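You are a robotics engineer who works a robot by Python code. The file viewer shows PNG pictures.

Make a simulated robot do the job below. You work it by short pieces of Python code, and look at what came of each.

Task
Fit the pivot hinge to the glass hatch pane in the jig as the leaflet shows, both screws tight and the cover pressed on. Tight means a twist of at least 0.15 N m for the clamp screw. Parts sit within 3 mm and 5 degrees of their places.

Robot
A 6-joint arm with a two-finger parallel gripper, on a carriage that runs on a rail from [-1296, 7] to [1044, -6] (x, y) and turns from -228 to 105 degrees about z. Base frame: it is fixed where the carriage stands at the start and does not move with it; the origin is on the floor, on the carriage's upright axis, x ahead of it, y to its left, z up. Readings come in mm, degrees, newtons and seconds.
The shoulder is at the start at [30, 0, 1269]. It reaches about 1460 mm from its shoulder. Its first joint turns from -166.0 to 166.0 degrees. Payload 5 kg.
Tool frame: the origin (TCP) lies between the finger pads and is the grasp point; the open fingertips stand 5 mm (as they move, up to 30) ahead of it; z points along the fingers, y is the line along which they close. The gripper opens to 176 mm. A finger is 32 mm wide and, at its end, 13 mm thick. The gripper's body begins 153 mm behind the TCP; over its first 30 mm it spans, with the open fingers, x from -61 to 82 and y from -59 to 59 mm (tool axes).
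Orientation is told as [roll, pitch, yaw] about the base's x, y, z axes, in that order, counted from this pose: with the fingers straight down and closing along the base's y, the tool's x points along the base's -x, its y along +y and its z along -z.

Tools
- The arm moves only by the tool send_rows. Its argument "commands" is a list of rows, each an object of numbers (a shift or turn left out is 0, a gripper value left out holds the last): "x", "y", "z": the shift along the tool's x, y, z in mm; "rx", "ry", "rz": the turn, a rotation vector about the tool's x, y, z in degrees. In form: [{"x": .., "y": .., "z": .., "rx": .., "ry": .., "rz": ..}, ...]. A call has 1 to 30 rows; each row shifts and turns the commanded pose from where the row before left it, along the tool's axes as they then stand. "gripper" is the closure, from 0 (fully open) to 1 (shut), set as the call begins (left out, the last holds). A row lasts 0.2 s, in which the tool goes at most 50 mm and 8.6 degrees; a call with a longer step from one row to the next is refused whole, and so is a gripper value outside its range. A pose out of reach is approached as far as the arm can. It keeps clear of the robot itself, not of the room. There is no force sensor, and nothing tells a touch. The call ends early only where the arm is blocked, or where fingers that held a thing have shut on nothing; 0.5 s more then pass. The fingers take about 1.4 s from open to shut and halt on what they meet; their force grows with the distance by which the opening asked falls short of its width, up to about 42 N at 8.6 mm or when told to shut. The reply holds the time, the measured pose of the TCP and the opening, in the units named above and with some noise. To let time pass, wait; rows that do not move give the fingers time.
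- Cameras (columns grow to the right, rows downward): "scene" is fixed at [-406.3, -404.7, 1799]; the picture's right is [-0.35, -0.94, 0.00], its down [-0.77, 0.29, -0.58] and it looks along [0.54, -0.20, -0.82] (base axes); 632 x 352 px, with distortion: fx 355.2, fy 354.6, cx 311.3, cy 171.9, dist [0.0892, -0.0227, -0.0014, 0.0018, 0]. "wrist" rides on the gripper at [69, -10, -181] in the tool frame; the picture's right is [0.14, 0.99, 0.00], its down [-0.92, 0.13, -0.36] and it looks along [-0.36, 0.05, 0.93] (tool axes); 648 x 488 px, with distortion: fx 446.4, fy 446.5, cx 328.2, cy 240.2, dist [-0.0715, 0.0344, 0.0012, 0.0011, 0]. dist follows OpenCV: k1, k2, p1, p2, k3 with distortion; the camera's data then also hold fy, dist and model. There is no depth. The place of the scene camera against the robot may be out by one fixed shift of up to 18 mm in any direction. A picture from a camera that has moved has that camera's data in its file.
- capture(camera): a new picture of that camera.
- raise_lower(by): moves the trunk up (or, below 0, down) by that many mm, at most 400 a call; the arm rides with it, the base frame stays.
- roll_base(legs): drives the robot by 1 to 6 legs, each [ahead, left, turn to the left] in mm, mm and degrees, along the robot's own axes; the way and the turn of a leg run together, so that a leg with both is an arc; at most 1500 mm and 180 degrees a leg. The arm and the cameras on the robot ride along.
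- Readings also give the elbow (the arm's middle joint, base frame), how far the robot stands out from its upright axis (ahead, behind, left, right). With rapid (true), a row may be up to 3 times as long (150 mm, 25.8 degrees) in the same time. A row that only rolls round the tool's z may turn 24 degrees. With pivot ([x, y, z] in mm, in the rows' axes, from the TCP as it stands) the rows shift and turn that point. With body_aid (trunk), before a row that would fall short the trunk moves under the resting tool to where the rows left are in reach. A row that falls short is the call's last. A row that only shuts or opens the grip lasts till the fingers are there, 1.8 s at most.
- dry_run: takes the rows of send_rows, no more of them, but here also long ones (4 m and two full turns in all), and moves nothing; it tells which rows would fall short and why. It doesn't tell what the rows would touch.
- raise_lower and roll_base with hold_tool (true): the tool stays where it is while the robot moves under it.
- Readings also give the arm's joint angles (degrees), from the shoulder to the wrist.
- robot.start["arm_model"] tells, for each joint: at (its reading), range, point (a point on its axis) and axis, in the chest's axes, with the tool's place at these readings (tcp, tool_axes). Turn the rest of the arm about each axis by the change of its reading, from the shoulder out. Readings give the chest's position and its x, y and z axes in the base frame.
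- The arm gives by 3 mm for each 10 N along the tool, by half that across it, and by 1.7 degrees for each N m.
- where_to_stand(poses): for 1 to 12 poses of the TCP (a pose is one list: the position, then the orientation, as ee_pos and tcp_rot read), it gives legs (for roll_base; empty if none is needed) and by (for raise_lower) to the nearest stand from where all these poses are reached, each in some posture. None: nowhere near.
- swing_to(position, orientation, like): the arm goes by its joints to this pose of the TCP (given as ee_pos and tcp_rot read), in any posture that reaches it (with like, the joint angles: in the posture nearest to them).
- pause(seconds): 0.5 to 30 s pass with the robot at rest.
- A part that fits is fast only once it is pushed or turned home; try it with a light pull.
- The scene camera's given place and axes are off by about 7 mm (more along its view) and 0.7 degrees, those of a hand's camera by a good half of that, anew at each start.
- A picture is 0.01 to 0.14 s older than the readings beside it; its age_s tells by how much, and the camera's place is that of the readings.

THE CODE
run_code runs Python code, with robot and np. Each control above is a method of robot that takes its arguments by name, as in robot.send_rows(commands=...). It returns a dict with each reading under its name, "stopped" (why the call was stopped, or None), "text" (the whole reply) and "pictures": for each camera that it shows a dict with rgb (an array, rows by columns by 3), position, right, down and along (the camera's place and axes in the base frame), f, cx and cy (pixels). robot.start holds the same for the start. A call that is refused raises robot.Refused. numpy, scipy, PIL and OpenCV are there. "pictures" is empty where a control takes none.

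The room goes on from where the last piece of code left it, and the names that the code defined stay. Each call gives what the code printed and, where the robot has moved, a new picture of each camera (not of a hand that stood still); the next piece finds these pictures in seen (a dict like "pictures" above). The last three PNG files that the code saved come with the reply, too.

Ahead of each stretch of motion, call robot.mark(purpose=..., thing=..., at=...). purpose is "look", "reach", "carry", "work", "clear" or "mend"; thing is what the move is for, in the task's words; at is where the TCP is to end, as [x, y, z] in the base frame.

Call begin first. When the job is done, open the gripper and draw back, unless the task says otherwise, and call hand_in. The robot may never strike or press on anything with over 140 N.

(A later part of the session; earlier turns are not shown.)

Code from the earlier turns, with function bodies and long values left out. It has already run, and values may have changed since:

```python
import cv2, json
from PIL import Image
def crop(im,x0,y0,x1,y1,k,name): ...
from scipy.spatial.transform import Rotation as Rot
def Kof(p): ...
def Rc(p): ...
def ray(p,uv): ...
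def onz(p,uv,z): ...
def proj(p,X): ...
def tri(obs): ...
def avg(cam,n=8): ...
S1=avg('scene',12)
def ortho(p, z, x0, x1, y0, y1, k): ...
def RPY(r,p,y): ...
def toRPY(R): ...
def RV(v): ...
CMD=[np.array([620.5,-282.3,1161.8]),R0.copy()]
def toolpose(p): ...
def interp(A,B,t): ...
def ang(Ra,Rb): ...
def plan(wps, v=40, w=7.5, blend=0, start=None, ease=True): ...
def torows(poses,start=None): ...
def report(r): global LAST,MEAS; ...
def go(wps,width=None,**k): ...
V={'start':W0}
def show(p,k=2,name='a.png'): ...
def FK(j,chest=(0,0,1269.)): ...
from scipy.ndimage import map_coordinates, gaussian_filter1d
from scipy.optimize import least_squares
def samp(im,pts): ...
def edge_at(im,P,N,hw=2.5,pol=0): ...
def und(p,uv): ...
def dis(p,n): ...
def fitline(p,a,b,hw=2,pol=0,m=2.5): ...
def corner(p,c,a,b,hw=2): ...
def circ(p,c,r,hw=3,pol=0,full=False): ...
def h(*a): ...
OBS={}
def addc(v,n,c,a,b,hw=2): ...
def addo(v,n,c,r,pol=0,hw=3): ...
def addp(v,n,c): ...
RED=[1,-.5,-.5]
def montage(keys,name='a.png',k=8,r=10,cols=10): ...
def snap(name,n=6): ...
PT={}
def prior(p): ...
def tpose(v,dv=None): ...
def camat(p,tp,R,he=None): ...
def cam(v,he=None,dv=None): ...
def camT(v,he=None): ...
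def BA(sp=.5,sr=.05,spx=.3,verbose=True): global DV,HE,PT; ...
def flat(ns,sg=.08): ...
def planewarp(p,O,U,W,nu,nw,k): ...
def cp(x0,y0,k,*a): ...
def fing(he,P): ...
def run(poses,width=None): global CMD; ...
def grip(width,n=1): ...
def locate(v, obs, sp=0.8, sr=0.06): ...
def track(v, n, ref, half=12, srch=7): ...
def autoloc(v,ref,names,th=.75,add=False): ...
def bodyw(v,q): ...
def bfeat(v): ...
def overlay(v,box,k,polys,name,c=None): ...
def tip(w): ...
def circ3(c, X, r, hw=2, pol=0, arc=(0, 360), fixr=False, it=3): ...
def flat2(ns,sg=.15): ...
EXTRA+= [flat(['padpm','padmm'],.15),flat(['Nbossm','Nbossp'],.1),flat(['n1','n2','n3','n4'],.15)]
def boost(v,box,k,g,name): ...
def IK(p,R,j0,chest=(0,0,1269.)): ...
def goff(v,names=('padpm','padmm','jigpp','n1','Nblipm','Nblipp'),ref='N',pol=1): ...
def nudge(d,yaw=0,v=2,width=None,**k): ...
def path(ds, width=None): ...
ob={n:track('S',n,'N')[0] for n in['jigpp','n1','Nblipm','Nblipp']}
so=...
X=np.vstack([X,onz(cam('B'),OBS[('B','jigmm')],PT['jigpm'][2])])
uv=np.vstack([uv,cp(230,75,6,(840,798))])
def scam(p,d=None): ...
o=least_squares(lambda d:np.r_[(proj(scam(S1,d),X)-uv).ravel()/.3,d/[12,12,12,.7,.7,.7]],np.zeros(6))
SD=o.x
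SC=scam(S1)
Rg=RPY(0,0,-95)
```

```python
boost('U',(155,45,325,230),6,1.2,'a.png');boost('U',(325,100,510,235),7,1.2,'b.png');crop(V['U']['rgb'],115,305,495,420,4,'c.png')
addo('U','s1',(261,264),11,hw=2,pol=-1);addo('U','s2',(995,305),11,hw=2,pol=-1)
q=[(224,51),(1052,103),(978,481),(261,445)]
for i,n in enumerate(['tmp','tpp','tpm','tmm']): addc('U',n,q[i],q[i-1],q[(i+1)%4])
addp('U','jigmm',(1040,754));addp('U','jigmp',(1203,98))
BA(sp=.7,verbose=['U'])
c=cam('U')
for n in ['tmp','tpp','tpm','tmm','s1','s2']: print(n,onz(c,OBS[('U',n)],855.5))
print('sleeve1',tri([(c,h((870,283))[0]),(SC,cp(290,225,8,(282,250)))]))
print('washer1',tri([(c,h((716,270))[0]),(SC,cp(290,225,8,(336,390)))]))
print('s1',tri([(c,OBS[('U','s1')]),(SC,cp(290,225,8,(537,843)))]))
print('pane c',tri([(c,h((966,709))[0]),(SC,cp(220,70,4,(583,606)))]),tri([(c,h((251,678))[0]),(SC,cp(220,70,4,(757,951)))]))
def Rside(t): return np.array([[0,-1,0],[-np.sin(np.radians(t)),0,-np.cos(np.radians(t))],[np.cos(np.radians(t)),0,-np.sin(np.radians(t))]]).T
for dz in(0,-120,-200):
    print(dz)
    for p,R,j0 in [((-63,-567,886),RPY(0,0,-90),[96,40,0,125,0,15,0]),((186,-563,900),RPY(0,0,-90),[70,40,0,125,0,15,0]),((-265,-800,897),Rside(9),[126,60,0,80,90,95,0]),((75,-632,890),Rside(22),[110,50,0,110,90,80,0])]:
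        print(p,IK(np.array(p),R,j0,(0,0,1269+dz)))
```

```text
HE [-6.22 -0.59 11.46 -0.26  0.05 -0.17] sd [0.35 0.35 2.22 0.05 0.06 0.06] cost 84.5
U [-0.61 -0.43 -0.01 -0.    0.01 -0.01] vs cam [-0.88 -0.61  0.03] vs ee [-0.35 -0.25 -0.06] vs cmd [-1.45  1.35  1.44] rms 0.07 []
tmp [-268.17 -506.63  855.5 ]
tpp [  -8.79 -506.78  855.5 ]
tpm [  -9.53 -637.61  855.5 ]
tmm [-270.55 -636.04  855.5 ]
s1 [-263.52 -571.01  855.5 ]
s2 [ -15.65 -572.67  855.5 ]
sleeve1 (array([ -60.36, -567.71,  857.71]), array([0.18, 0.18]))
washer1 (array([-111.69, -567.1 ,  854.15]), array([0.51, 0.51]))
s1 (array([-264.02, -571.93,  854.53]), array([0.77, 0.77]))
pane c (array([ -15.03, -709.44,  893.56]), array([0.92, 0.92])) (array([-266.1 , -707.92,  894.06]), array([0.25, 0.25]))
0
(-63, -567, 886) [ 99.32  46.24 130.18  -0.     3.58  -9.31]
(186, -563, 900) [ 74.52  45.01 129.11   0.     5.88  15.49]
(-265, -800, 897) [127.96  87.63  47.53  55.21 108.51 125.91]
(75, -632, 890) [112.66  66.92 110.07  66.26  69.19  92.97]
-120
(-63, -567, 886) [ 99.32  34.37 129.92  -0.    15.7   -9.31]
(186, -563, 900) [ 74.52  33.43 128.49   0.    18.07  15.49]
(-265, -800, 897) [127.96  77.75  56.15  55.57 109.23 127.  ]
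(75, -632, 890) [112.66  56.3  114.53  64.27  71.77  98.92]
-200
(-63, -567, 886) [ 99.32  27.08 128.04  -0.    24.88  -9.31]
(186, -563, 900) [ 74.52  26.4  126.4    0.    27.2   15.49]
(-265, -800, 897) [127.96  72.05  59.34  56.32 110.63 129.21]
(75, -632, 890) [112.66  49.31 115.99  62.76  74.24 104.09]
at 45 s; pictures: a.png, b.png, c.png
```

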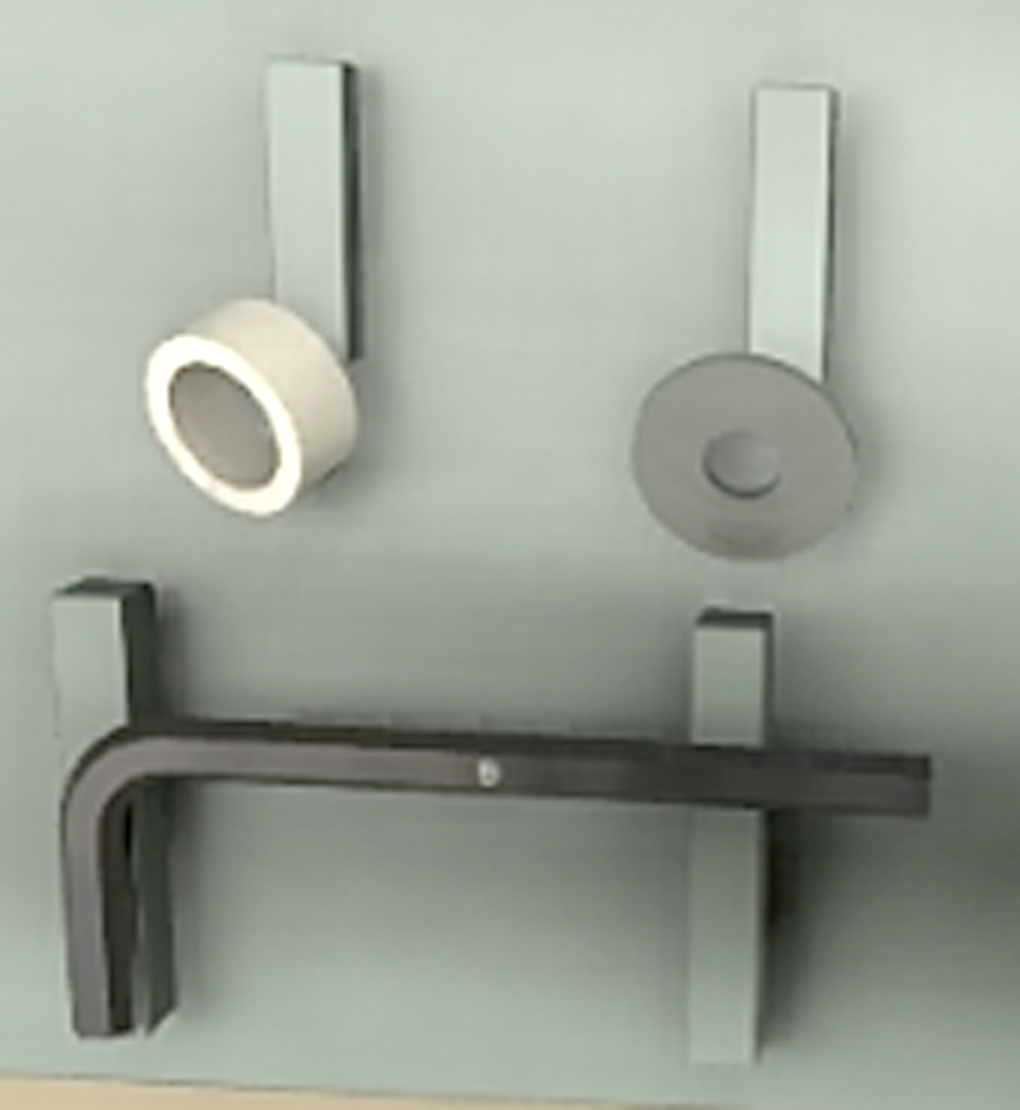

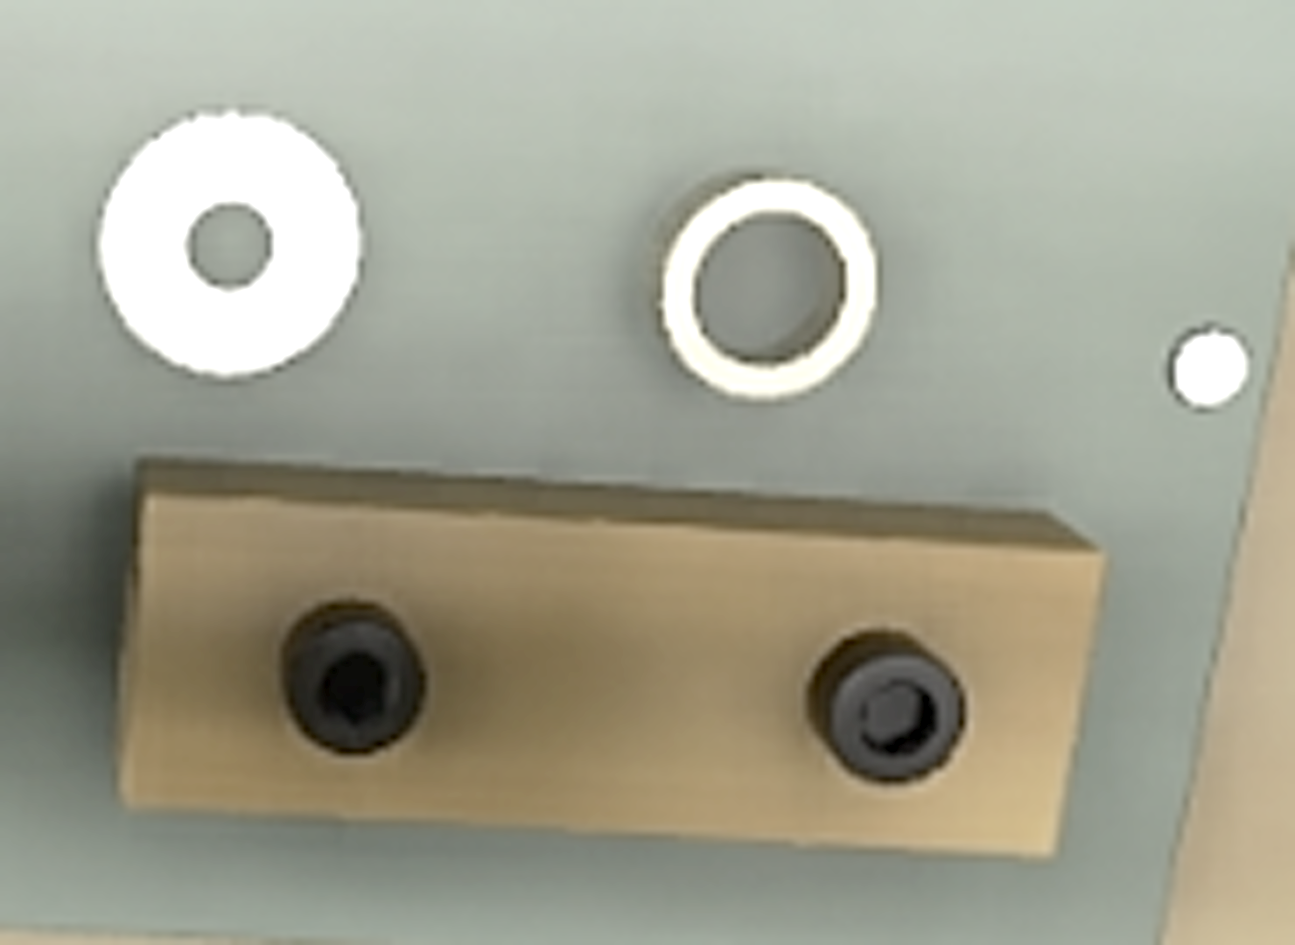

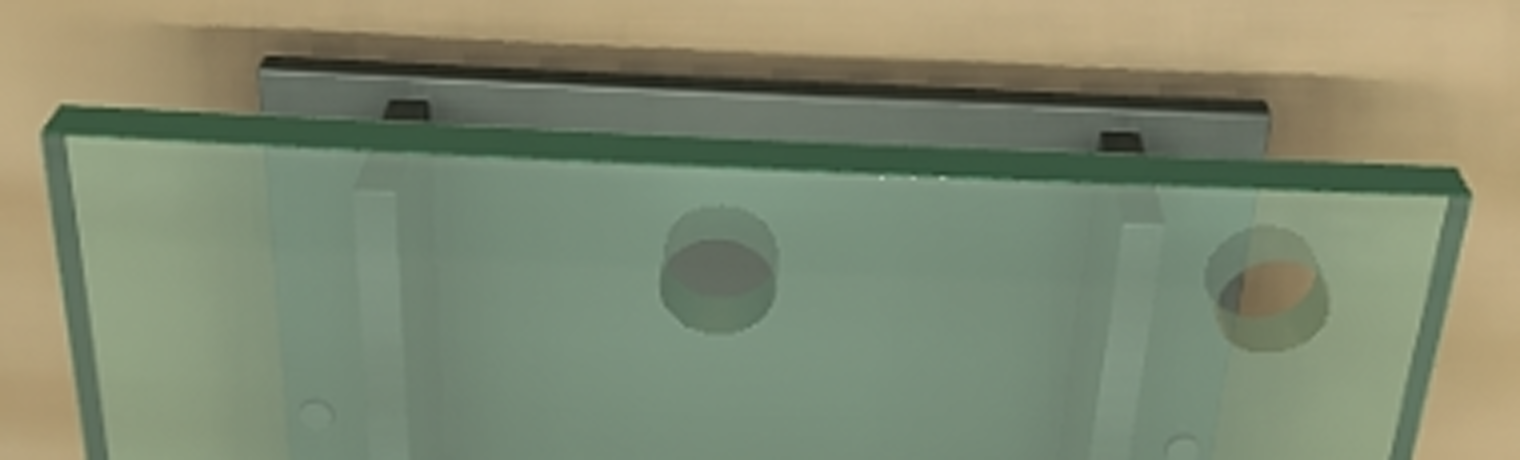

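```python
r=go([((-61,-567.5,1025),RPY(0,0,-90))],width=34,v=20)
snap('V')
r=robot.raise_lower(by=-115);CMD[0][2]-=115;report(r);print(r['text'])
show(snap('W',10));show(V['V'],name='b.png')
```

```text
t 46.9 stop None grip 33.8 | cmd [ -61.  -567.5 1025. ] [  0.   0. -90.] | cam-cmd [ 0.34 -0.52  0.26] [ 0.03  0.03 -0.14] | ee-cmd [ 1.   0.4 -0.7] | j [99.0, 32.6, 0.0, 129.6, -0.1, 17.9, -8.8]
t 48.8 stop None grip 33.8 | cmd [ -61.  -567.5  910. ] [  0.   0. -90.] | cam-cmd [0.77 0.05 0.01] [-0.   -0.05 -0.23] | ee-cmd [1.2 0.2 0.1] | j [99.1, 32.5, 0.0, 129.6, 0.0, 17.9, -8.9]
clock: 48.8
ee_pos: [-59.8, -567.3, 910.1]
tcp_rot: [0.0, 0.1, -90.1]
grip_width: 33.8
joint angles: [99.1, 32.5, 0.0, 129.6, 0.0, 17.9, -8.9]
elbow: [-32.0, -381.7, 1678.4]
trunk travel left (down, up): [-121.0, 229.0]
robot x, y, heading: [-0.2, -2.6, -0.1]
stands out: [1275.0, 1526.0, 306.0, 629.0]
chest position: [0.1, -0.7, 1155.4]
chest axes: [[1.0, 0.0, 0.0], [0.0, 1.0, 0.0001], [0.0, -0.0001, 1.0]]
at 49 s; pictures: scene, wrist, a.png, b.png
```

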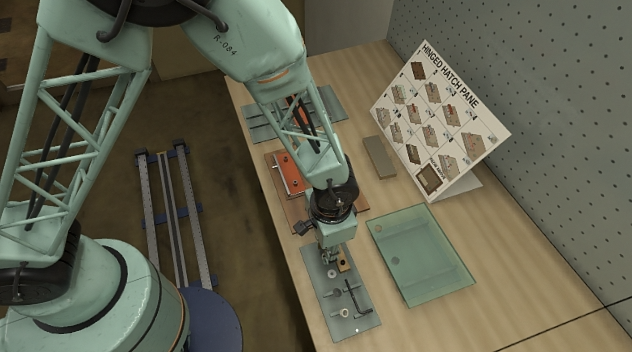

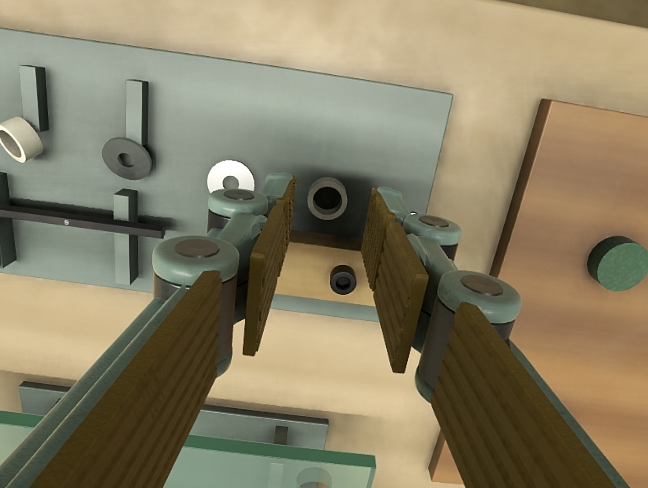

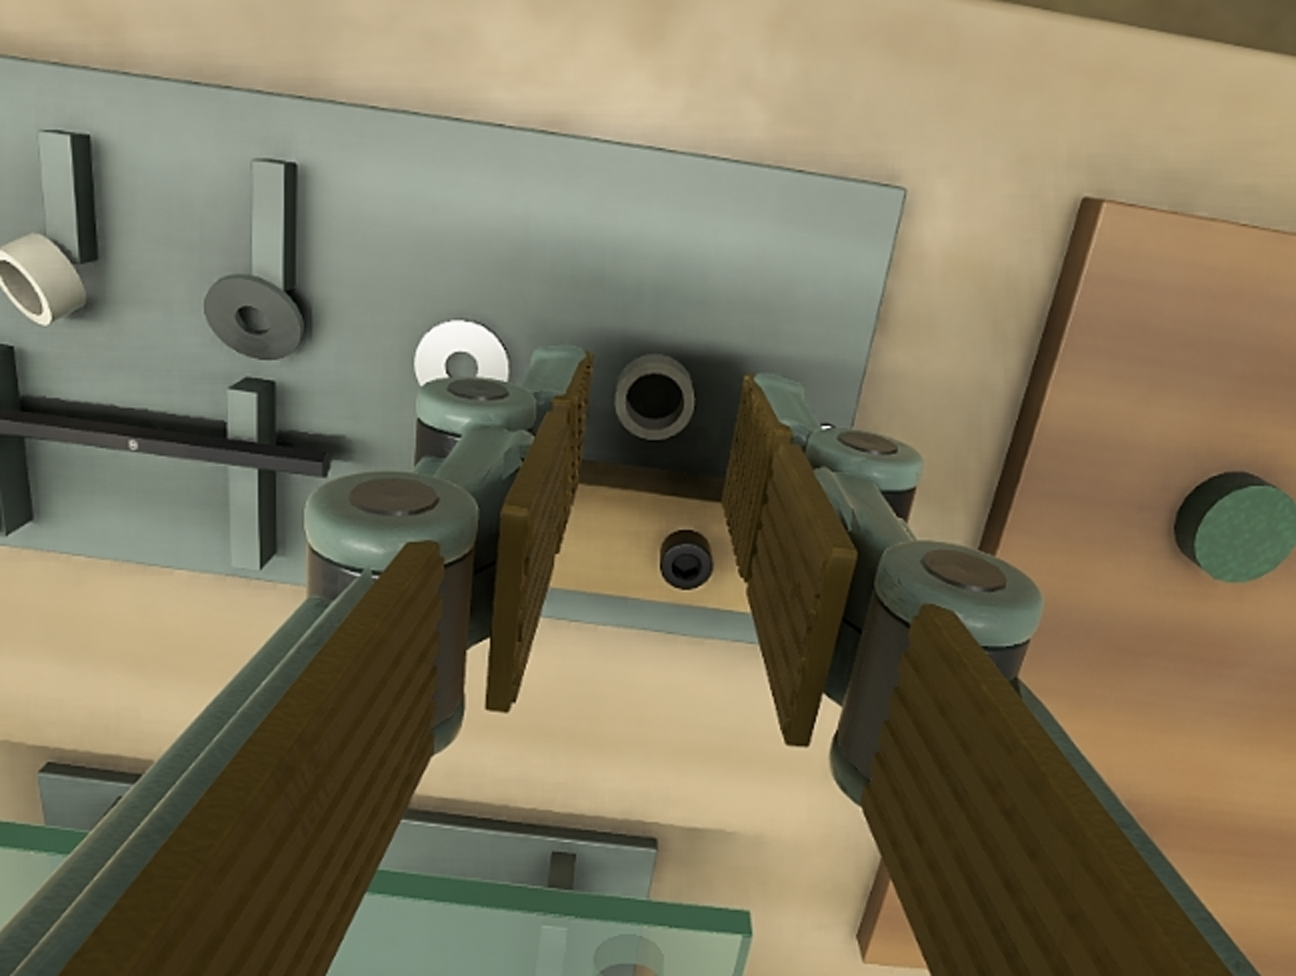

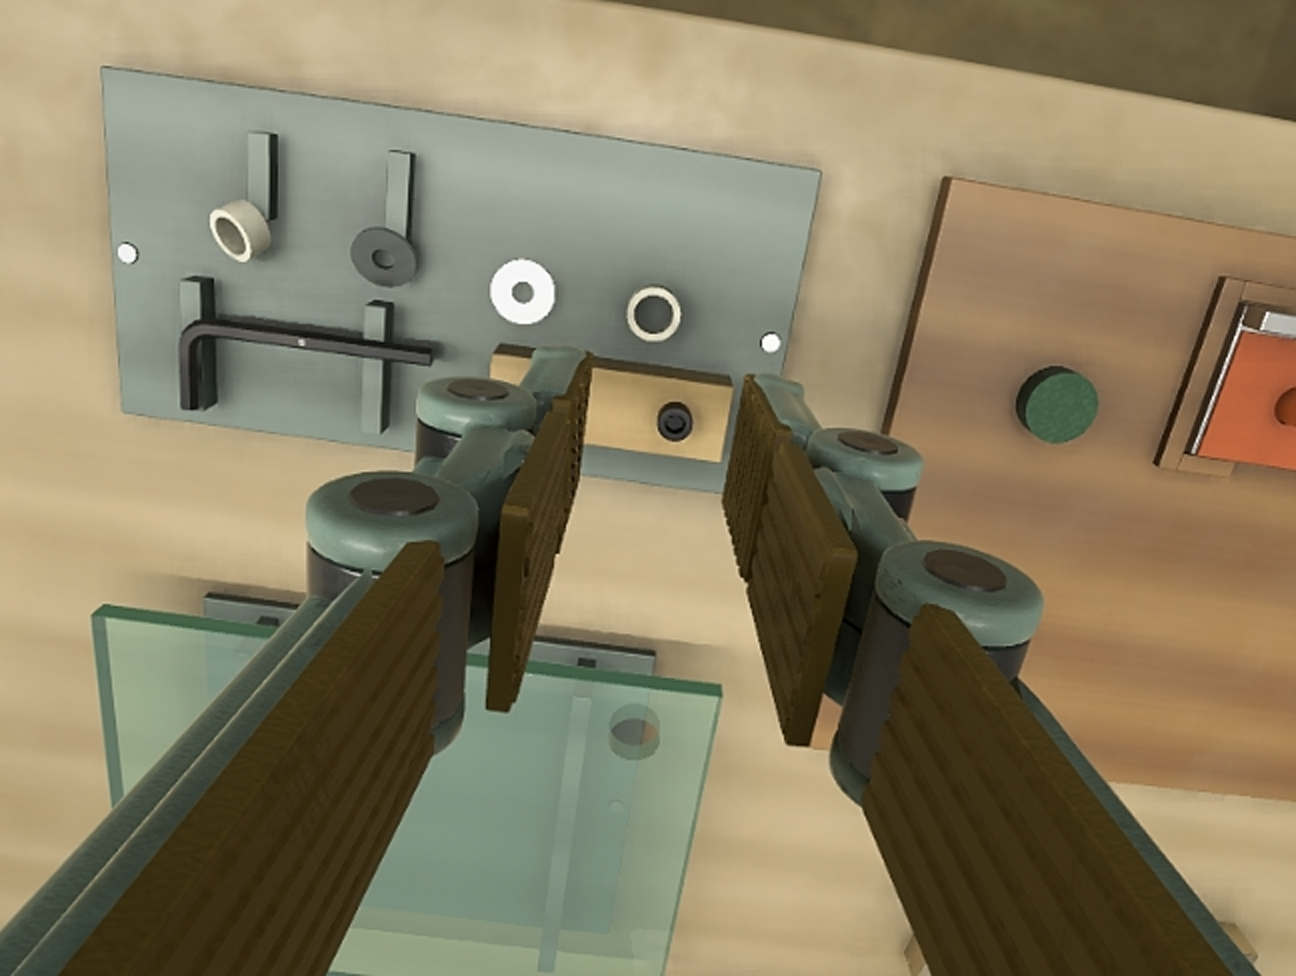

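```python
addo('V','s1',(127,253),10,hw=2,pol=-1);addo('V','s2',(770,342),10,hw=2,pol=-1)
addc('V','tmp',(102,66),(822,171),(122,412));addc('V','tpp',(822,171),(102,66),(786,365));addc('V','tmm',(122,412),(102,66),(400,448));addc('W','tpp',(907,189),(100,69),(860,420))
addp('V','jigmp',(953,177));addp('W','jigmp',(1105,200));addp('V','n1',(1227,277))
for v,c,r_ in [('U',(870,283),21),('V',(654,314),19),('W',(654,401),28)]: addo(v,'sl1',c,r_,pol=1,hw=2)
for v,c,r_ in [('U',(716,270),12),('V',(522,292),11)]: addo(v,'w1',c,r_,pol=1,hw=2)
for v,c in [('U',(473,347.5)),('V',(302,342)),('W',(133,444))]: addp(v,'key6',c)
for v,c in [('U',(966,709)),('V',(722,696)),('W',(751,936))]: addp(v,'panepp',c)
for v,c in [('U',(959,695)),('V',(722,684)),('W',(749,912))]: addp(v,'paneppb',c)
for v,c in [('U',(251,678)),('V',(92,614))]: addp(v,'panemp',c)
for v,c,r_ in [('U',(906,404),20),('V',(675,424),17),('W',(685,567),(25,23))]: addo(v,'sc1',c,r_,hw=1.5)
for v,c in [('U',(399,110)),('V',(247,131)),('W',(38,130))]: addp(v,'rib1',c)
for v,c in [('U',(562,119)),('V',(388,151)),('W',(252,159))]: addp(v,'rib2',c)
for v,c in [('U',(540,444)),('V',(362,431)),('W',(232,568))]: addp(v,'rib3',c)
addo('V','padmp',(1062,407),36,pol=[0.5,-1,0.2]);addo('W','padmp',(1248,533),(52,48),pol=[0.5,-1,0.2])
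EXTRA.append(flat(['tmp','tpp','tmm'],.15));EXTRA.append(flat(['panepp','panemp'],.15))
montage([k for k in OBS if k[0] in 'UVW'],k=6,r=14,cols=10)
BA(sp=.7,verbose=['U','V','W'])
for n in PT:
    if any((v,n) in OBS for v in 'UVW'): print(n,PT[n])
print(circ3(cam('W'),PT['sl1'],7.4,pol=1),circ3(cam('U'),PT['sl1'],7.4,pol=1),circ3(cam('U'),PT['sl1'],10.5,pol=-1),circ3(cam('U'),PT['w1'],13,pol=-1),circ3(cam('U'),PT['w1'],4.3,pol=1))
Image.fromarray(np.hstack([boost('W',(300,170,355,225),10,2,None),boost('W',(315,252,370,307),10,2.5,None)])).save('b.png')
```

```text
HE [-6.13 -0.87 10.99 -0.31  0.05 -0.2 ] sd [0.34 0.33 2.18 0.05 0.06 0.05] cost 116.5
U [ 0.21 -0.31  0.05  0.09 -0.02 -0.  ] vs cam [-0.05 -0.49  0.1 ] vs ee [ 0.47 -0.13  0.01] vs cmd [-0.63  1.47  1.51] rms 0.24 []
V [-0.37  0.18  0.43 -0.07 -0.   -0.07] vs cam [-0.04  0.64 -0.05] vs ee [-0.71 -0.28  0.91] vs cmd [0.29 0.12 0.21] rms 0.24 []
W [-0.83  0.15  0.68 -0.01  0.02  0.04] vs cam [-0.61  0.23  0.72] vs ee [-1.04  0.07  0.63] vs cmd [0.16 0.27 0.73] rms 0.19 []
jigmm [  36.28 -751.65  863.59]
jigmp [  36.94 -502.59  863.56]
key6 [-188.15 -591.26  876.3 ]
n1 [ 146.23 -520.97  868.06]
padmp [  95.2  -577.09  874.84]
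panemp [-263.11 -704.19  898.34]
panepp [ -15.27 -705.85  898.35]
paneppb [ -14.85 -706.01  889.75]
rib1 [-211.81 -520.96  865.56]
rib2 [-162.09 -521.36  865.47]
rib3 [-166.8  -624.72  871.43]
s1 [-261.04 -570.18  859.63]
s2 [ -16.18 -571.69  859.81]
sc1 [ -49.23 -601.33  884.28]
sl1 [ -62.09 -565.56  868.  ]
tmm [-266.1  -633.13  862.94]
tmp [-264.53 -506.67  862.98]
tpp [ -10.87 -506.73  862.96]
w1 [-111.47 -565.36  860.7 ]
(array([ -62.02, -565.67,  868.  ]), 7.23, 0.056, 90) (array([ -62.14, -565.48,  868.  ]), 7.21, 0.005, 90) (array([ -62.13, -565.52,  868.  ]), 9.88, 0.004, 90) (array([-111.46, -565.22,  860.7 ]), 12.01, 0.072, 90) (array([-111.5 , -565.29,  860.7 ]), 4.1, 0.007, 90)
at 49 s; pictures: a.png, b.png
```

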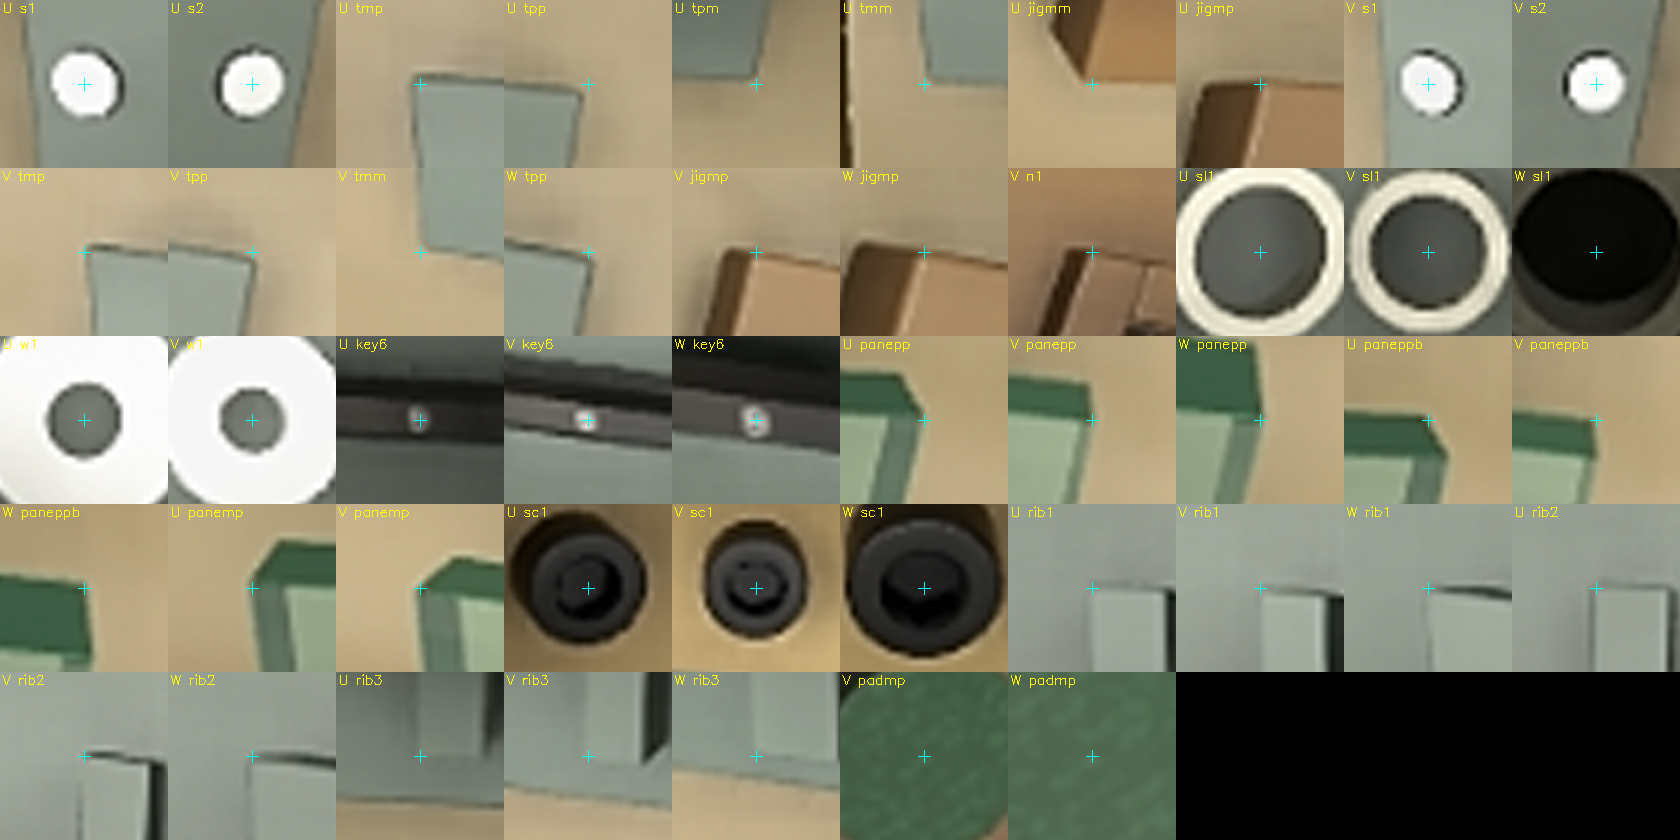

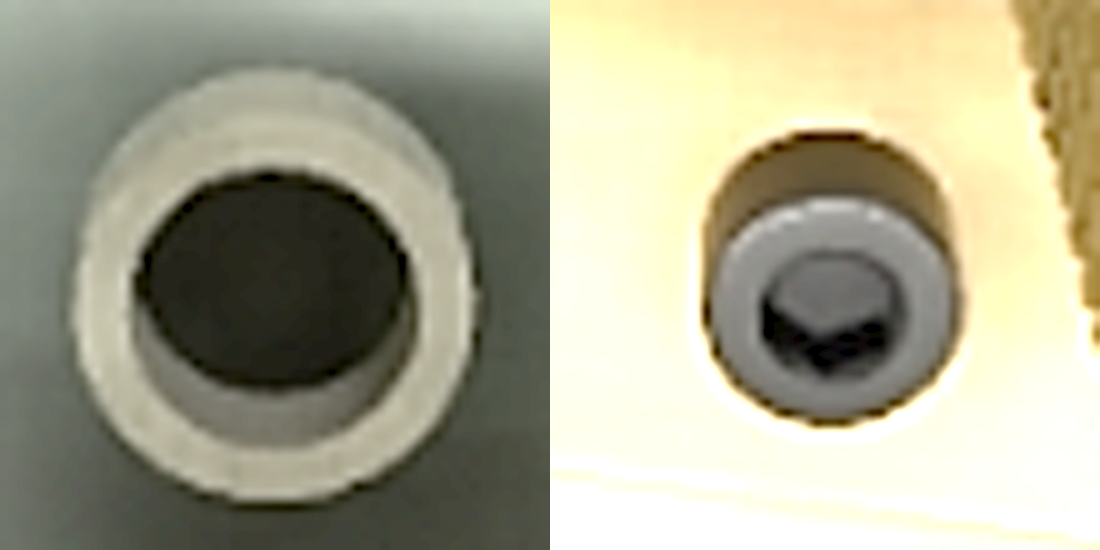

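```python
_ea=edge_at
def edge_at(im,P,N,hw=2.5,pol=0):
    if not(isinstance(pol,str)): return _ea(im,P,N,hw,pol)
    ts=np.arange(-hw-2,hw+2.01,.125);pts=P[:,None]+N[:,None]*ts[None,:,None]
    a=samp(im,pts).sum(-1);m=(gaussian_filter1d(a,8,axis=1)-gaussian_filter1d(a,4,axis=1))*(1 if pol=='v' else -1)
    m[:,:16]=-1e9;m[:,-16:]=-1e9;i=m.argmax(1);ok=(i>16)&(i<len(ts)-17)
    return (P+N*ts[i][:,None])[ok],m.max(1)[ok]
def corner(p,c,a,b,hw=2,pol=0):
    x=np.cross(fitline(p,c,a,hw,pol),fitline(p,c,b,hw,pol));return dis(p,x[:2]/x[2])[0]
def addv(v,n,c,a,b): OBS[(v,n)]=corner(V[v],*h(c,a,b),hw=2.5,pol='v')
q=[(224,51),(1052,103),(978,481),(261,445)]
for i,n in enumerate(['tmp','tpp','tpm','tmm']): addv('U',n,q[i],q[i-1],q[(i+1)%4])
addv('V','tmp',(102,66),(822,171),(122,412));addv('V','tpp',(822,171),(102,66),(786,365));addv('V','tmm',(122,412),(102,66),(400,448));addv('W','tpp',(907,189),(100,69),(860,420))
for v in 'UVW': OBS[(v,'sl1')]=proj(cam(v),circ3(cam(v),PT['sl1'],7.3,pol=1)[0])[0]
for v in 'UVW': del OBS[(v,'sc1')]
OBS[('W','sc1')]=cp(315,252,10,(831-550,312));OBS[('U','sc1')]=cp(325,100,7,(895,714))
for (v,n) in list(OBS):
    if n[:3]=='pad': a=circ3(cam(v),PT[n],14.5,hw=3,pol=[0.5,-1,0.2] if v in 'BDVW' else [-.2,-1,-.2]);print(v,n,a)
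EXTRA.append(flat(['s1','s2','trays'],.3));EXTRA.append(flat(['padmp','padmm'],.3))
BA(sp=.7,verbose=['U','V','W'])
for n in PT:
    if any((v,n) in OBS for v in 'UVWN'): print(n,PT[n])
c=cam('W');print(circ3(c,PT['sl1'],7.4,pol=1),circ3(c,PT['sl1'],10,pol=-1,arc=(180,360)))
for dz in(7,8,9,10): print(dz,circ3(c,PT['sl1']-[0,0,dz],7.3,pol=1,arc=(220,320),fixr=True),circ3(c,PT['sl1']-[0,0,dz],9.95,pol=-1,arc=(30,150),fixr=True))
```

```text
B padpm (array([ 290.98, -693.36,  873.38]), 13.96, 0.095, 90)
H padpm (array([ 290.85, -693.02,  873.38]), 13.46, 0.147, 80)
D padpm (array([ 291.21, -693.27,  873.38]), 13.73, 0.172, 90)
B padmm (array([  96.25, -692.25,  873.5 ]), 13.52, 0.089, 89)
N padpm (array([ 291.03, -693.53,  873.38]), 13.76, 0.097, 64)
N padmm (array([  95.75, -693.11,  873.5 ]), 14.62, 0.127, 84)
V padmp (array([  95.  , -577.35,  874.84]), 13.46, 0.1, 90)
W padmp (array([  95.18, -577.23,  874.84]), 13.67, 0.122, 80)
HE [-6.19 -0.85 10.97 -0.31  0.06 -0.19] sd [0.34 0.33 2.18 0.05 0.06 0.05] cost 110.8
U [ 0.18 -0.34 -0.04  0.07 -0.02 -0.01] vs cam [-0.08 -0.52  0.01] vs ee [ 0.44 -0.16 -0.08] vs cmd [-0.66  1.44  1.42] rms 0.23 []
V [-0.34  0.13  0.52 -0.04 -0.01 -0.07] vs cam [-0.    0.59  0.04] vs ee [-0.67 -0.33  0.99] vs cmd [0.33 0.07 0.29] rms 0.21 []
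W [-0.85  0.14  0.41 -0.01  0.02  0.05] vs cam [-0.64  0.21  0.45] vs ee [-1.07  0.06  0.36] vs cmd [0.13 0.26 0.46] rms 0.18 []
Nblipm [ 155.21 -529.32  883.41]
Nblipp [ 318.04 -529.7   882.87]
Nbossm [ 186.44 -562.75  889.9 ]
Nbossp [ 286.38 -563.25  889.9 ]
g2mm [ 419.81 -698.75  869.6 ]
jigmm [  36.17 -751.69  863.58]
jigmp [  36.87 -502.63  863.55]
jigpp [ 347.01 -503.54  863.55]
key6 [-188.26 -591.37  875.91]
n1 [ 146.27 -520.95  868.18]
padmm [  95.58 -692.18  873.58]
padmp [  95.94 -577.42  873.61]
padpm [ 290.77 -693.15  873.46]
panemp [-263.45 -704.6   897.73]
panepp [ -15.14 -706.28  897.74]
paneppb [ -14.72 -706.43  889.12]
rib1 [-211.91 -521.    865.21]
rib2 [-162.14 -521.39  865.2 ]
rib3 [-166.89 -624.88  871.01]
s1 [-261.56 -570.37  858.56]
s2 [ -15.82 -571.95  858.57]
sc1 [ -49.46 -601.06  884.33]
sl1 [ -62.08 -565.7   867.7 ]
tmm [-268.08 -634.43  857.71]
tmp [-267.47 -505.79  857.72]
tpp [  -9.05 -507.34  857.72]
trays [ 412.86 -663.83  858.47]
w1 [-111.48 -565.45  860.33]
(array([ -62.05, -565.72,  867.7 ]), 7.24, 0.058, 90) (array([ -62.05, -565.8 ,  867.7 ]), 9.81, 0.007, 45)
7 (array([ -62.13, -564.92,  860.7 ]), 7.3, 0.005, 25) (array([ -62.14, -565.27,  860.7 ]), 9.95, 0.007, 30)
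8 (array([ -62.11, -565.22,  859.7 ]), 7.3, 0.004, 25) (array([ -62.08, -565.49,  859.7 ]), 9.95, 0.052, 30)
9 (array([ -62.04, -565.54,  858.7 ]), 7.3, 0.002, 25) (array([ -62.04, -565.71,  858.7 ]), 9.95, 0.005, 30)
10 (array([ -62.01, -565.85,  857.7 ]), 7.3, 0.002, 25) (array([ -62.01, -565.93,  857.7 ]), 9.95, 0.002, 30)
at 49 s; pictures: none, as the robot has not moved
```

```python
EXTRA.append(lambda he,P:(he[2]-11.0)/.02)
print('tip at 67:',tpose('K')[0][2]-PT['jigpp'][2])
r=go([((-62.1,-566.1,887.8),RPY(0,0,-90))],v=9)
snap('X');ob={n:track('X',n,'W')[0] for n in['tpp','jigmp','rib2','key6','rib3']};locate('X',ob)
show(V['X'])
```

```text
tip at 67: 27.654719051658503
t 50.1 stop None grip 33.8 | cmd [ -62.1 -566.1  887.8] [  0.   0. -90.] | cam-cmd [ 1.57 -0.09 -0.35] [ 0.04 -0.02 -0.15] | ee-cmd [ 4.4 -0.3  0.5] | j [99.0, 34.7, 0.0, 130.1, 0.0, 15.3, -8.9]
X tcp [ -60.41 -566.11  887.59] vs cmd [ 1.69 -0.01 -0.21] res [0.26 0.32 0.12 0.42 0.44]
at 50 s; pictures: scene, wrist, a.png
```

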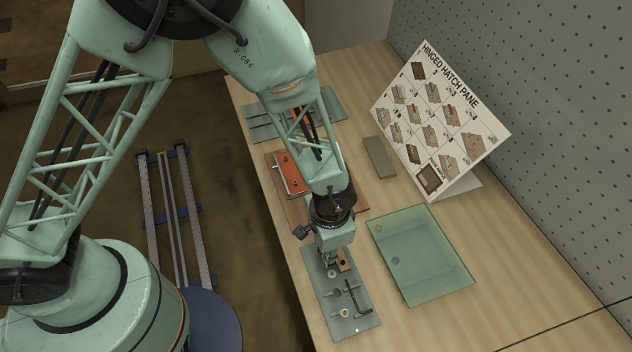

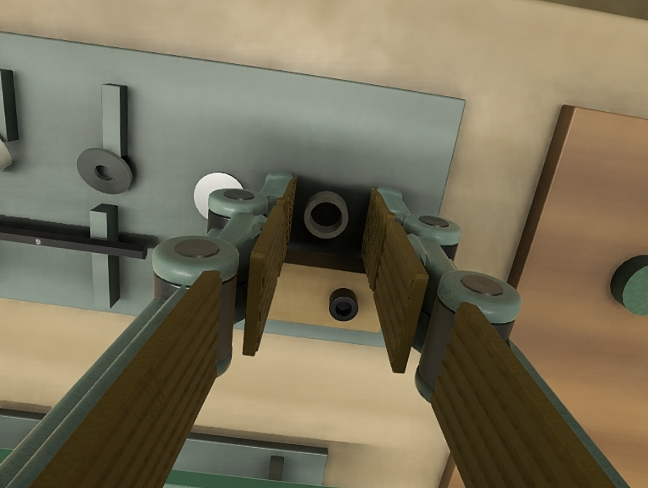

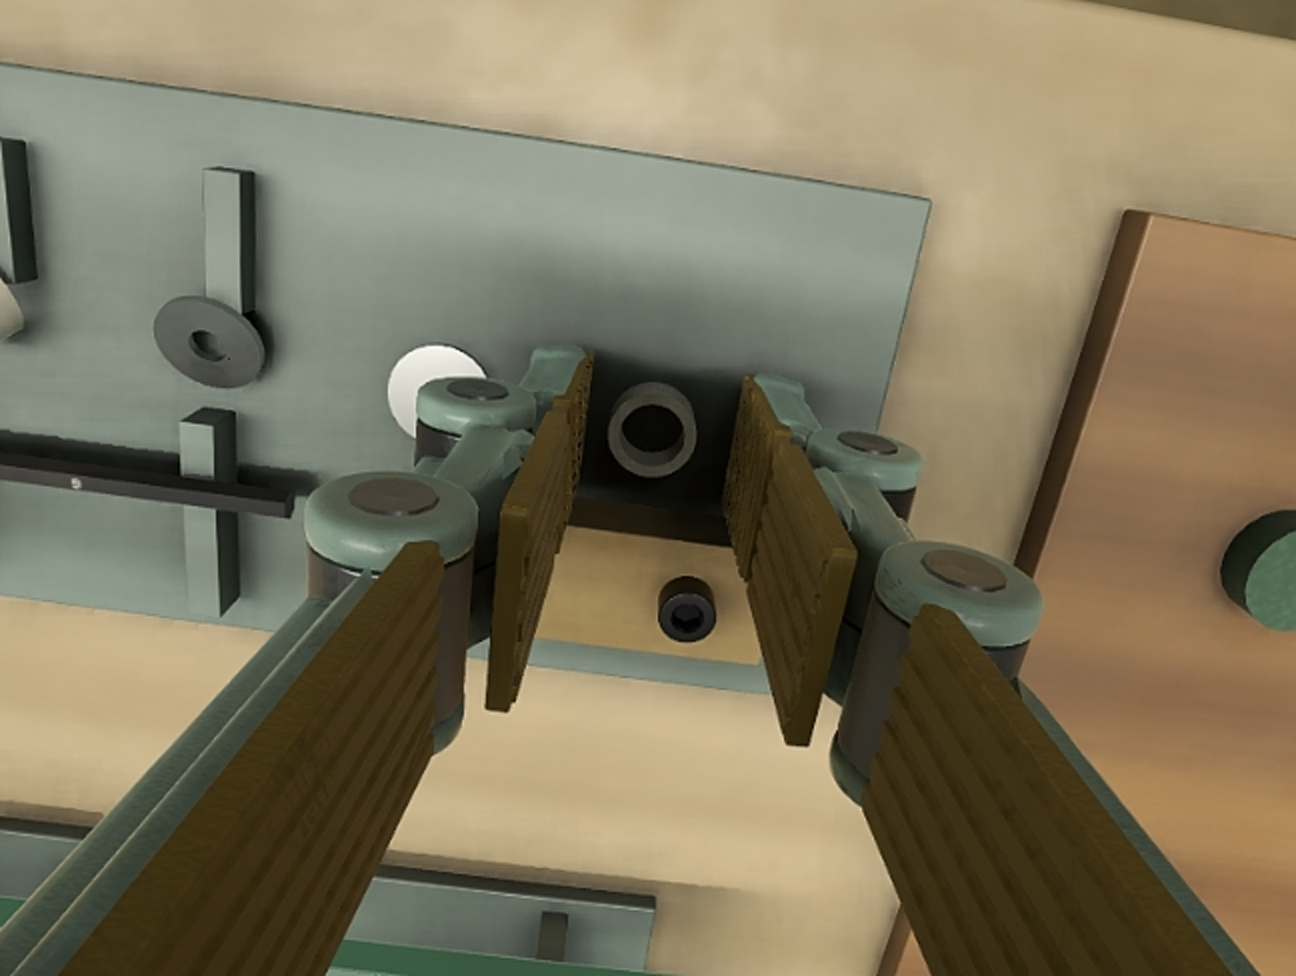

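```python
def tip(w): return 28.8-(115-np.sqrt(115**2-(w/2-17.1)**2))
for n in ob: 
    if ob[n] is not None: OBS[('X',n)]=ob[n]
r=path([(-.5,0,-.4)]*2,width=14.5)
snap('Y',10);locate('Y',{n:track('Y',n,'W')[0] for n in['tpp','jigmp','rib2','key6','rib3']})
boost('Y',(260,150,400,290),7,1.8,'a.png')
p,R=tpose('Y');a=circ3(cam('Y'),[p[0],-565.7,867.6],7.25,hw=3,pol=1);SH=R.T@(a[0]-p);print(a,SH)
```

```text
t 51.1 stop None grip 18.7 | cmd [ -62.6 -566.1  887.4] [  0.   0. -90.] | cam-cmd [ 0.27 -1.29 -0.72] [ 0.02 -0.02 -0.24] | ee-cmd [ 1.6 -0.5 -0.3] | j [99.1, 34.8, 0.0, 130.0, 0.0, 15.2, -9.0]
Y tcp [ -61.64 -566.79  886.73] vs cmd [ 0.96 -0.69 -0.67] res [0.15 0.24 0.09 0.18 0.74]
(array([ -61.57, -565.92,  867.6 ]), 7.24, 0.056, 75) [ 0.88  0.08 19.13]
at 51 s; pictures: scene, wrist, a.png
```

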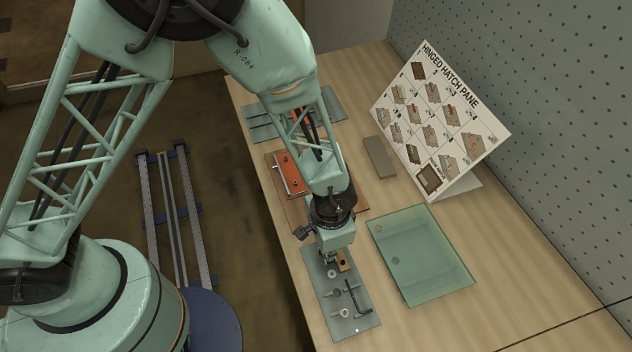

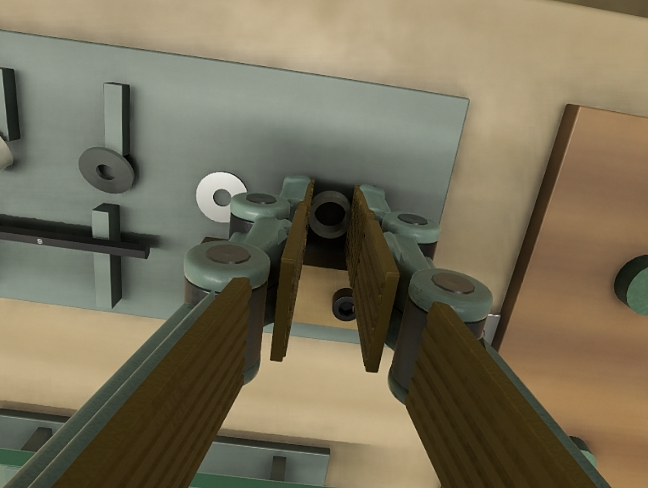

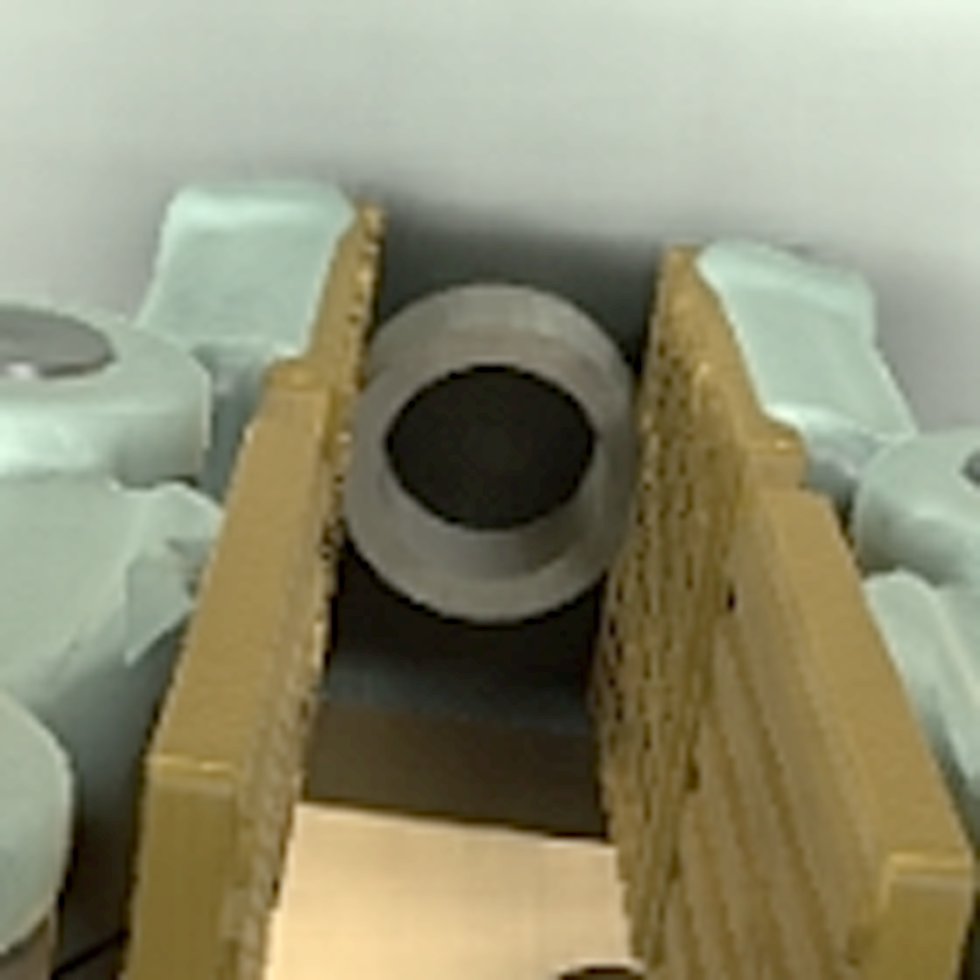

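```python
def loc(v,items,th=.7,add=False,show_=False):
    ob={}
    for n,ref in items:
        uv,sc=track(v,n,ref,half=(30 if n[:3]=='pad' else 12))
        if sc>th: ob[n]=uv
    print(list(ob),end=' ');locate(v,ob)
    if add:
        for n in ob: OBS[(v,n)]=ob[n]
    return ob
loc('T',[(n,'N') for n in['padpm','padmm','jigpp','n1','trays']],add=True)
BOSS=np.array([circ3(cam('T'),PT[n],4.1,pol=1)[0] for n in['Nbossm','Nbossp']]);print(BOSS,[circ3(cam('T'),b,6.95,pol=RED) for b in BOSS])
robot.mark(purpose='carry',thing='first sleeve',at=[287,-564,903])
Rg=RPY(0,0,-90);t=BOSS[1]-Rg@(SH+[0,0,9.9])+[0,0,2.5];print(t)
r=go([((-62.6,-566.1,950),Rg),((t[0],t[1],950),Rg),(t,Rg)],v=35,blend=25)
snap('Z',10);show(V['Z'])
```

```text
['padpm', 'padmm', 'jigpp', 'n1'] T tcp [ 237.52 -563.1   897.36] vs cmd [ 1.22  1.35 -0.24] res [0.34 0.54 0.18 0.51]
[[ 186.66 -562.88  889.9 ]
 [ 286.58 -563.81  889.9 ]] [(array([ 186.66, -562.94,  889.9 ]), 7.0, 0.05, 90), (array([ 286.59, -563.85,  889.9 ]), 7.02, 0.003, 90)]
[ 286.5  -564.68  921.43]
t 54.4 stop None grip 18.7 | cmd [ 286.5  -564.68  921.43] [  0.   0. -90.] | cam-cmd [-0.55  0.26  0.28] [-0.15 -0.16 -0.23] | ee-cmd [-1.2  -0.32 -0.03] | j [65.7, 33.5, 0.0, 123.7, 0.1, 22.7, 24.3]
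at 54 s; pictures: scene, wrist, a.png
```

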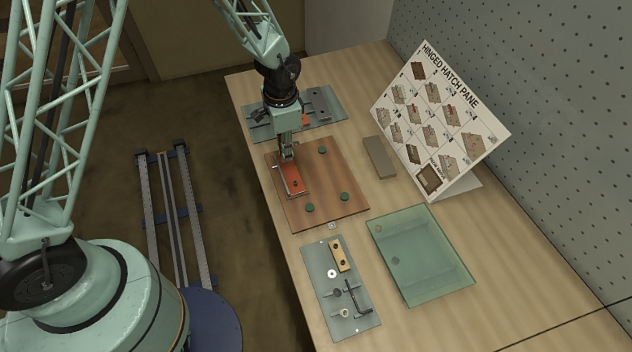

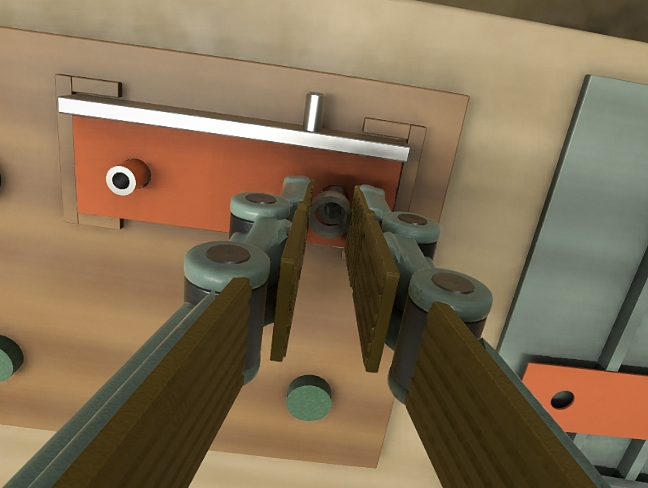

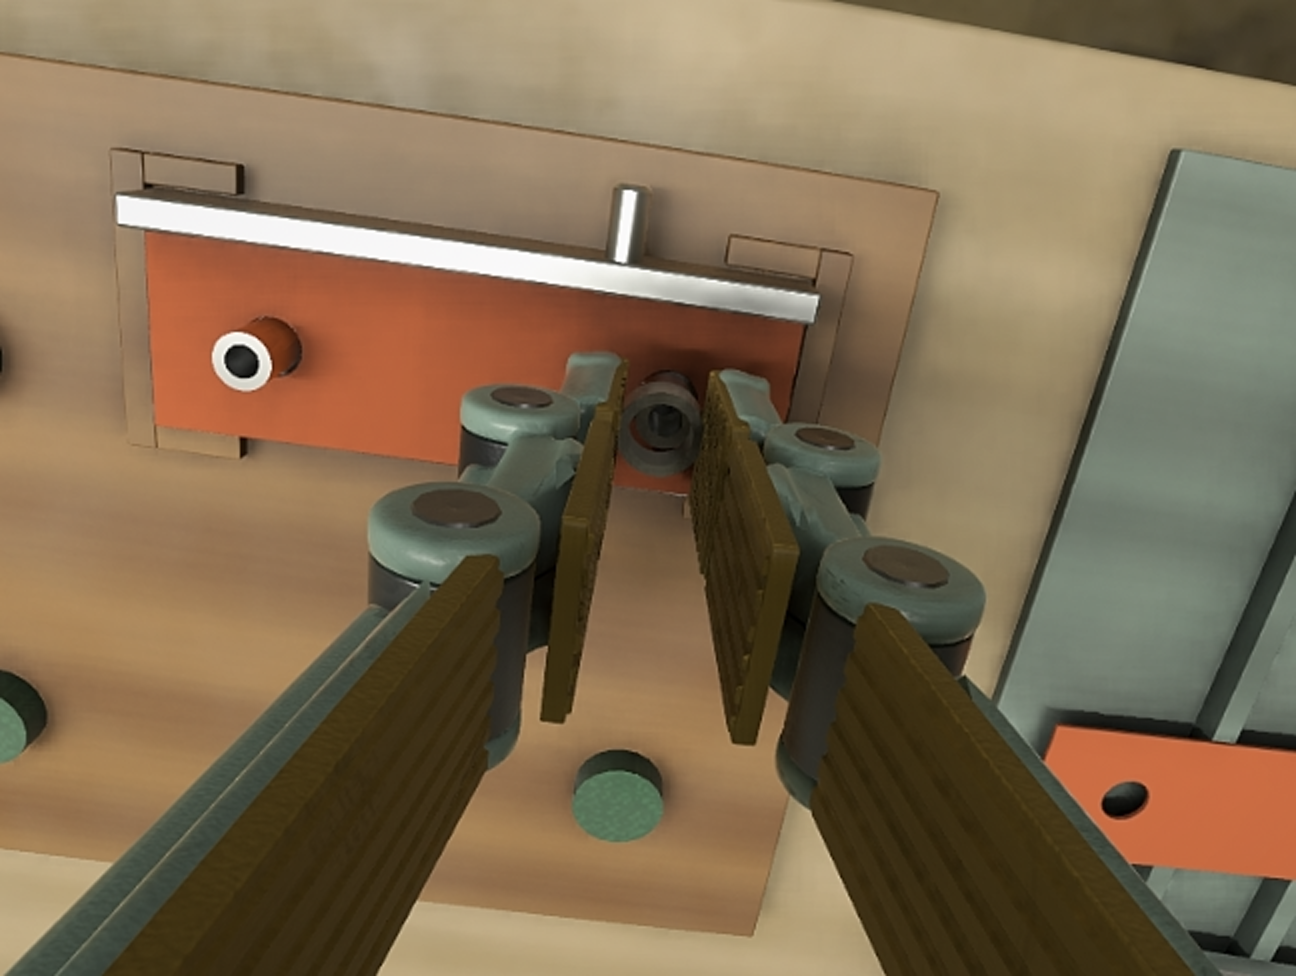

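```python
PT['Bm'],PT['Bp']=BOSS;OBS[('T','Bm')]=proj(cam('T'),BOSS[0])[0];OBS[('T','Bp')]=proj(cam('T'),BOSS[1])[0]
def ring(X,r,R=np.eye(3)):
    th=np.linspace(0,2*np.pi,60);return np.array(X)+np.c_[np.cos(th),np.sin(th),0*th]@R.T*r
def ov(v,box,k,polys,g=2,name='a.png'):
    im=boost(v,box,k,g,None);c=cam(v)
    for P,col in polys:
        uv=(proj(c,P)-box[:2]+.5)*k-.5;cv2.polylines(im,[np.int32(uv*16)],True,col,1,cv2.LINE_AA,4)
    if name: Image.fromarray(im).save(name)
    return im
JL=[('padpm','N'),('padmm','N'),('jigpp','N'),('n1','N'),('jigpm','B'),('jigmp','W'),('padmp','W')]
def soff(v,b,extra=[]):
    loc(v,JL+extra);p,R=tpose(v)
    top=circ3(camT(v),SH,9.9,pol=0,arc=(130,230),fixr=True,hw=1.5);bot=circ3(camT(v),SH+[0,0,9.5],9.9,pol=0,arc=(-55,55),fixr=True,hw=1.5)
    print('in hand',top,bot);B=p+R@(SH+[0,0,9.5]);print('boss - sleeve bottom',b-B,'seen boss',circ3(cam(v),b,4.1,hw=1.5,arc=(-30,210))[0]-b)
    ov(v,(295,175,365,250),12,[(ring(b,4.1),(0,255,255)),(ring(p+R@SH,7.25),(255,255,0)),(ring(p+R@SH,9.9),(255,255,0)),(ring(B,7.25),(255,0,255)),(ring(B,9.9),(255,0,255))],g=2.5)
soff('Z',BOSS[1],[('Bm','T')])
```

```text
['padpm', 'jigpp', 'n1', 'jigpm', 'Bm'] Z tcp [ 285.06 -564.25  921.53] vs cmd [-1.44  0.44  0.11] res [0.11 0.12 0.26 0.46 0.33]
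in hand (array([ 0.91,  0.11, 19.13]), 9.9, 0.053, 25) (array([ 0.78,  0.15, 28.63]), 9.9, 0.059, 27)
boss - sleeve bottom [ 1.39 -0.4  -3.01] seen boss [-0.05  0.1   0.  ]
at 54 s; pictures: a.png
```

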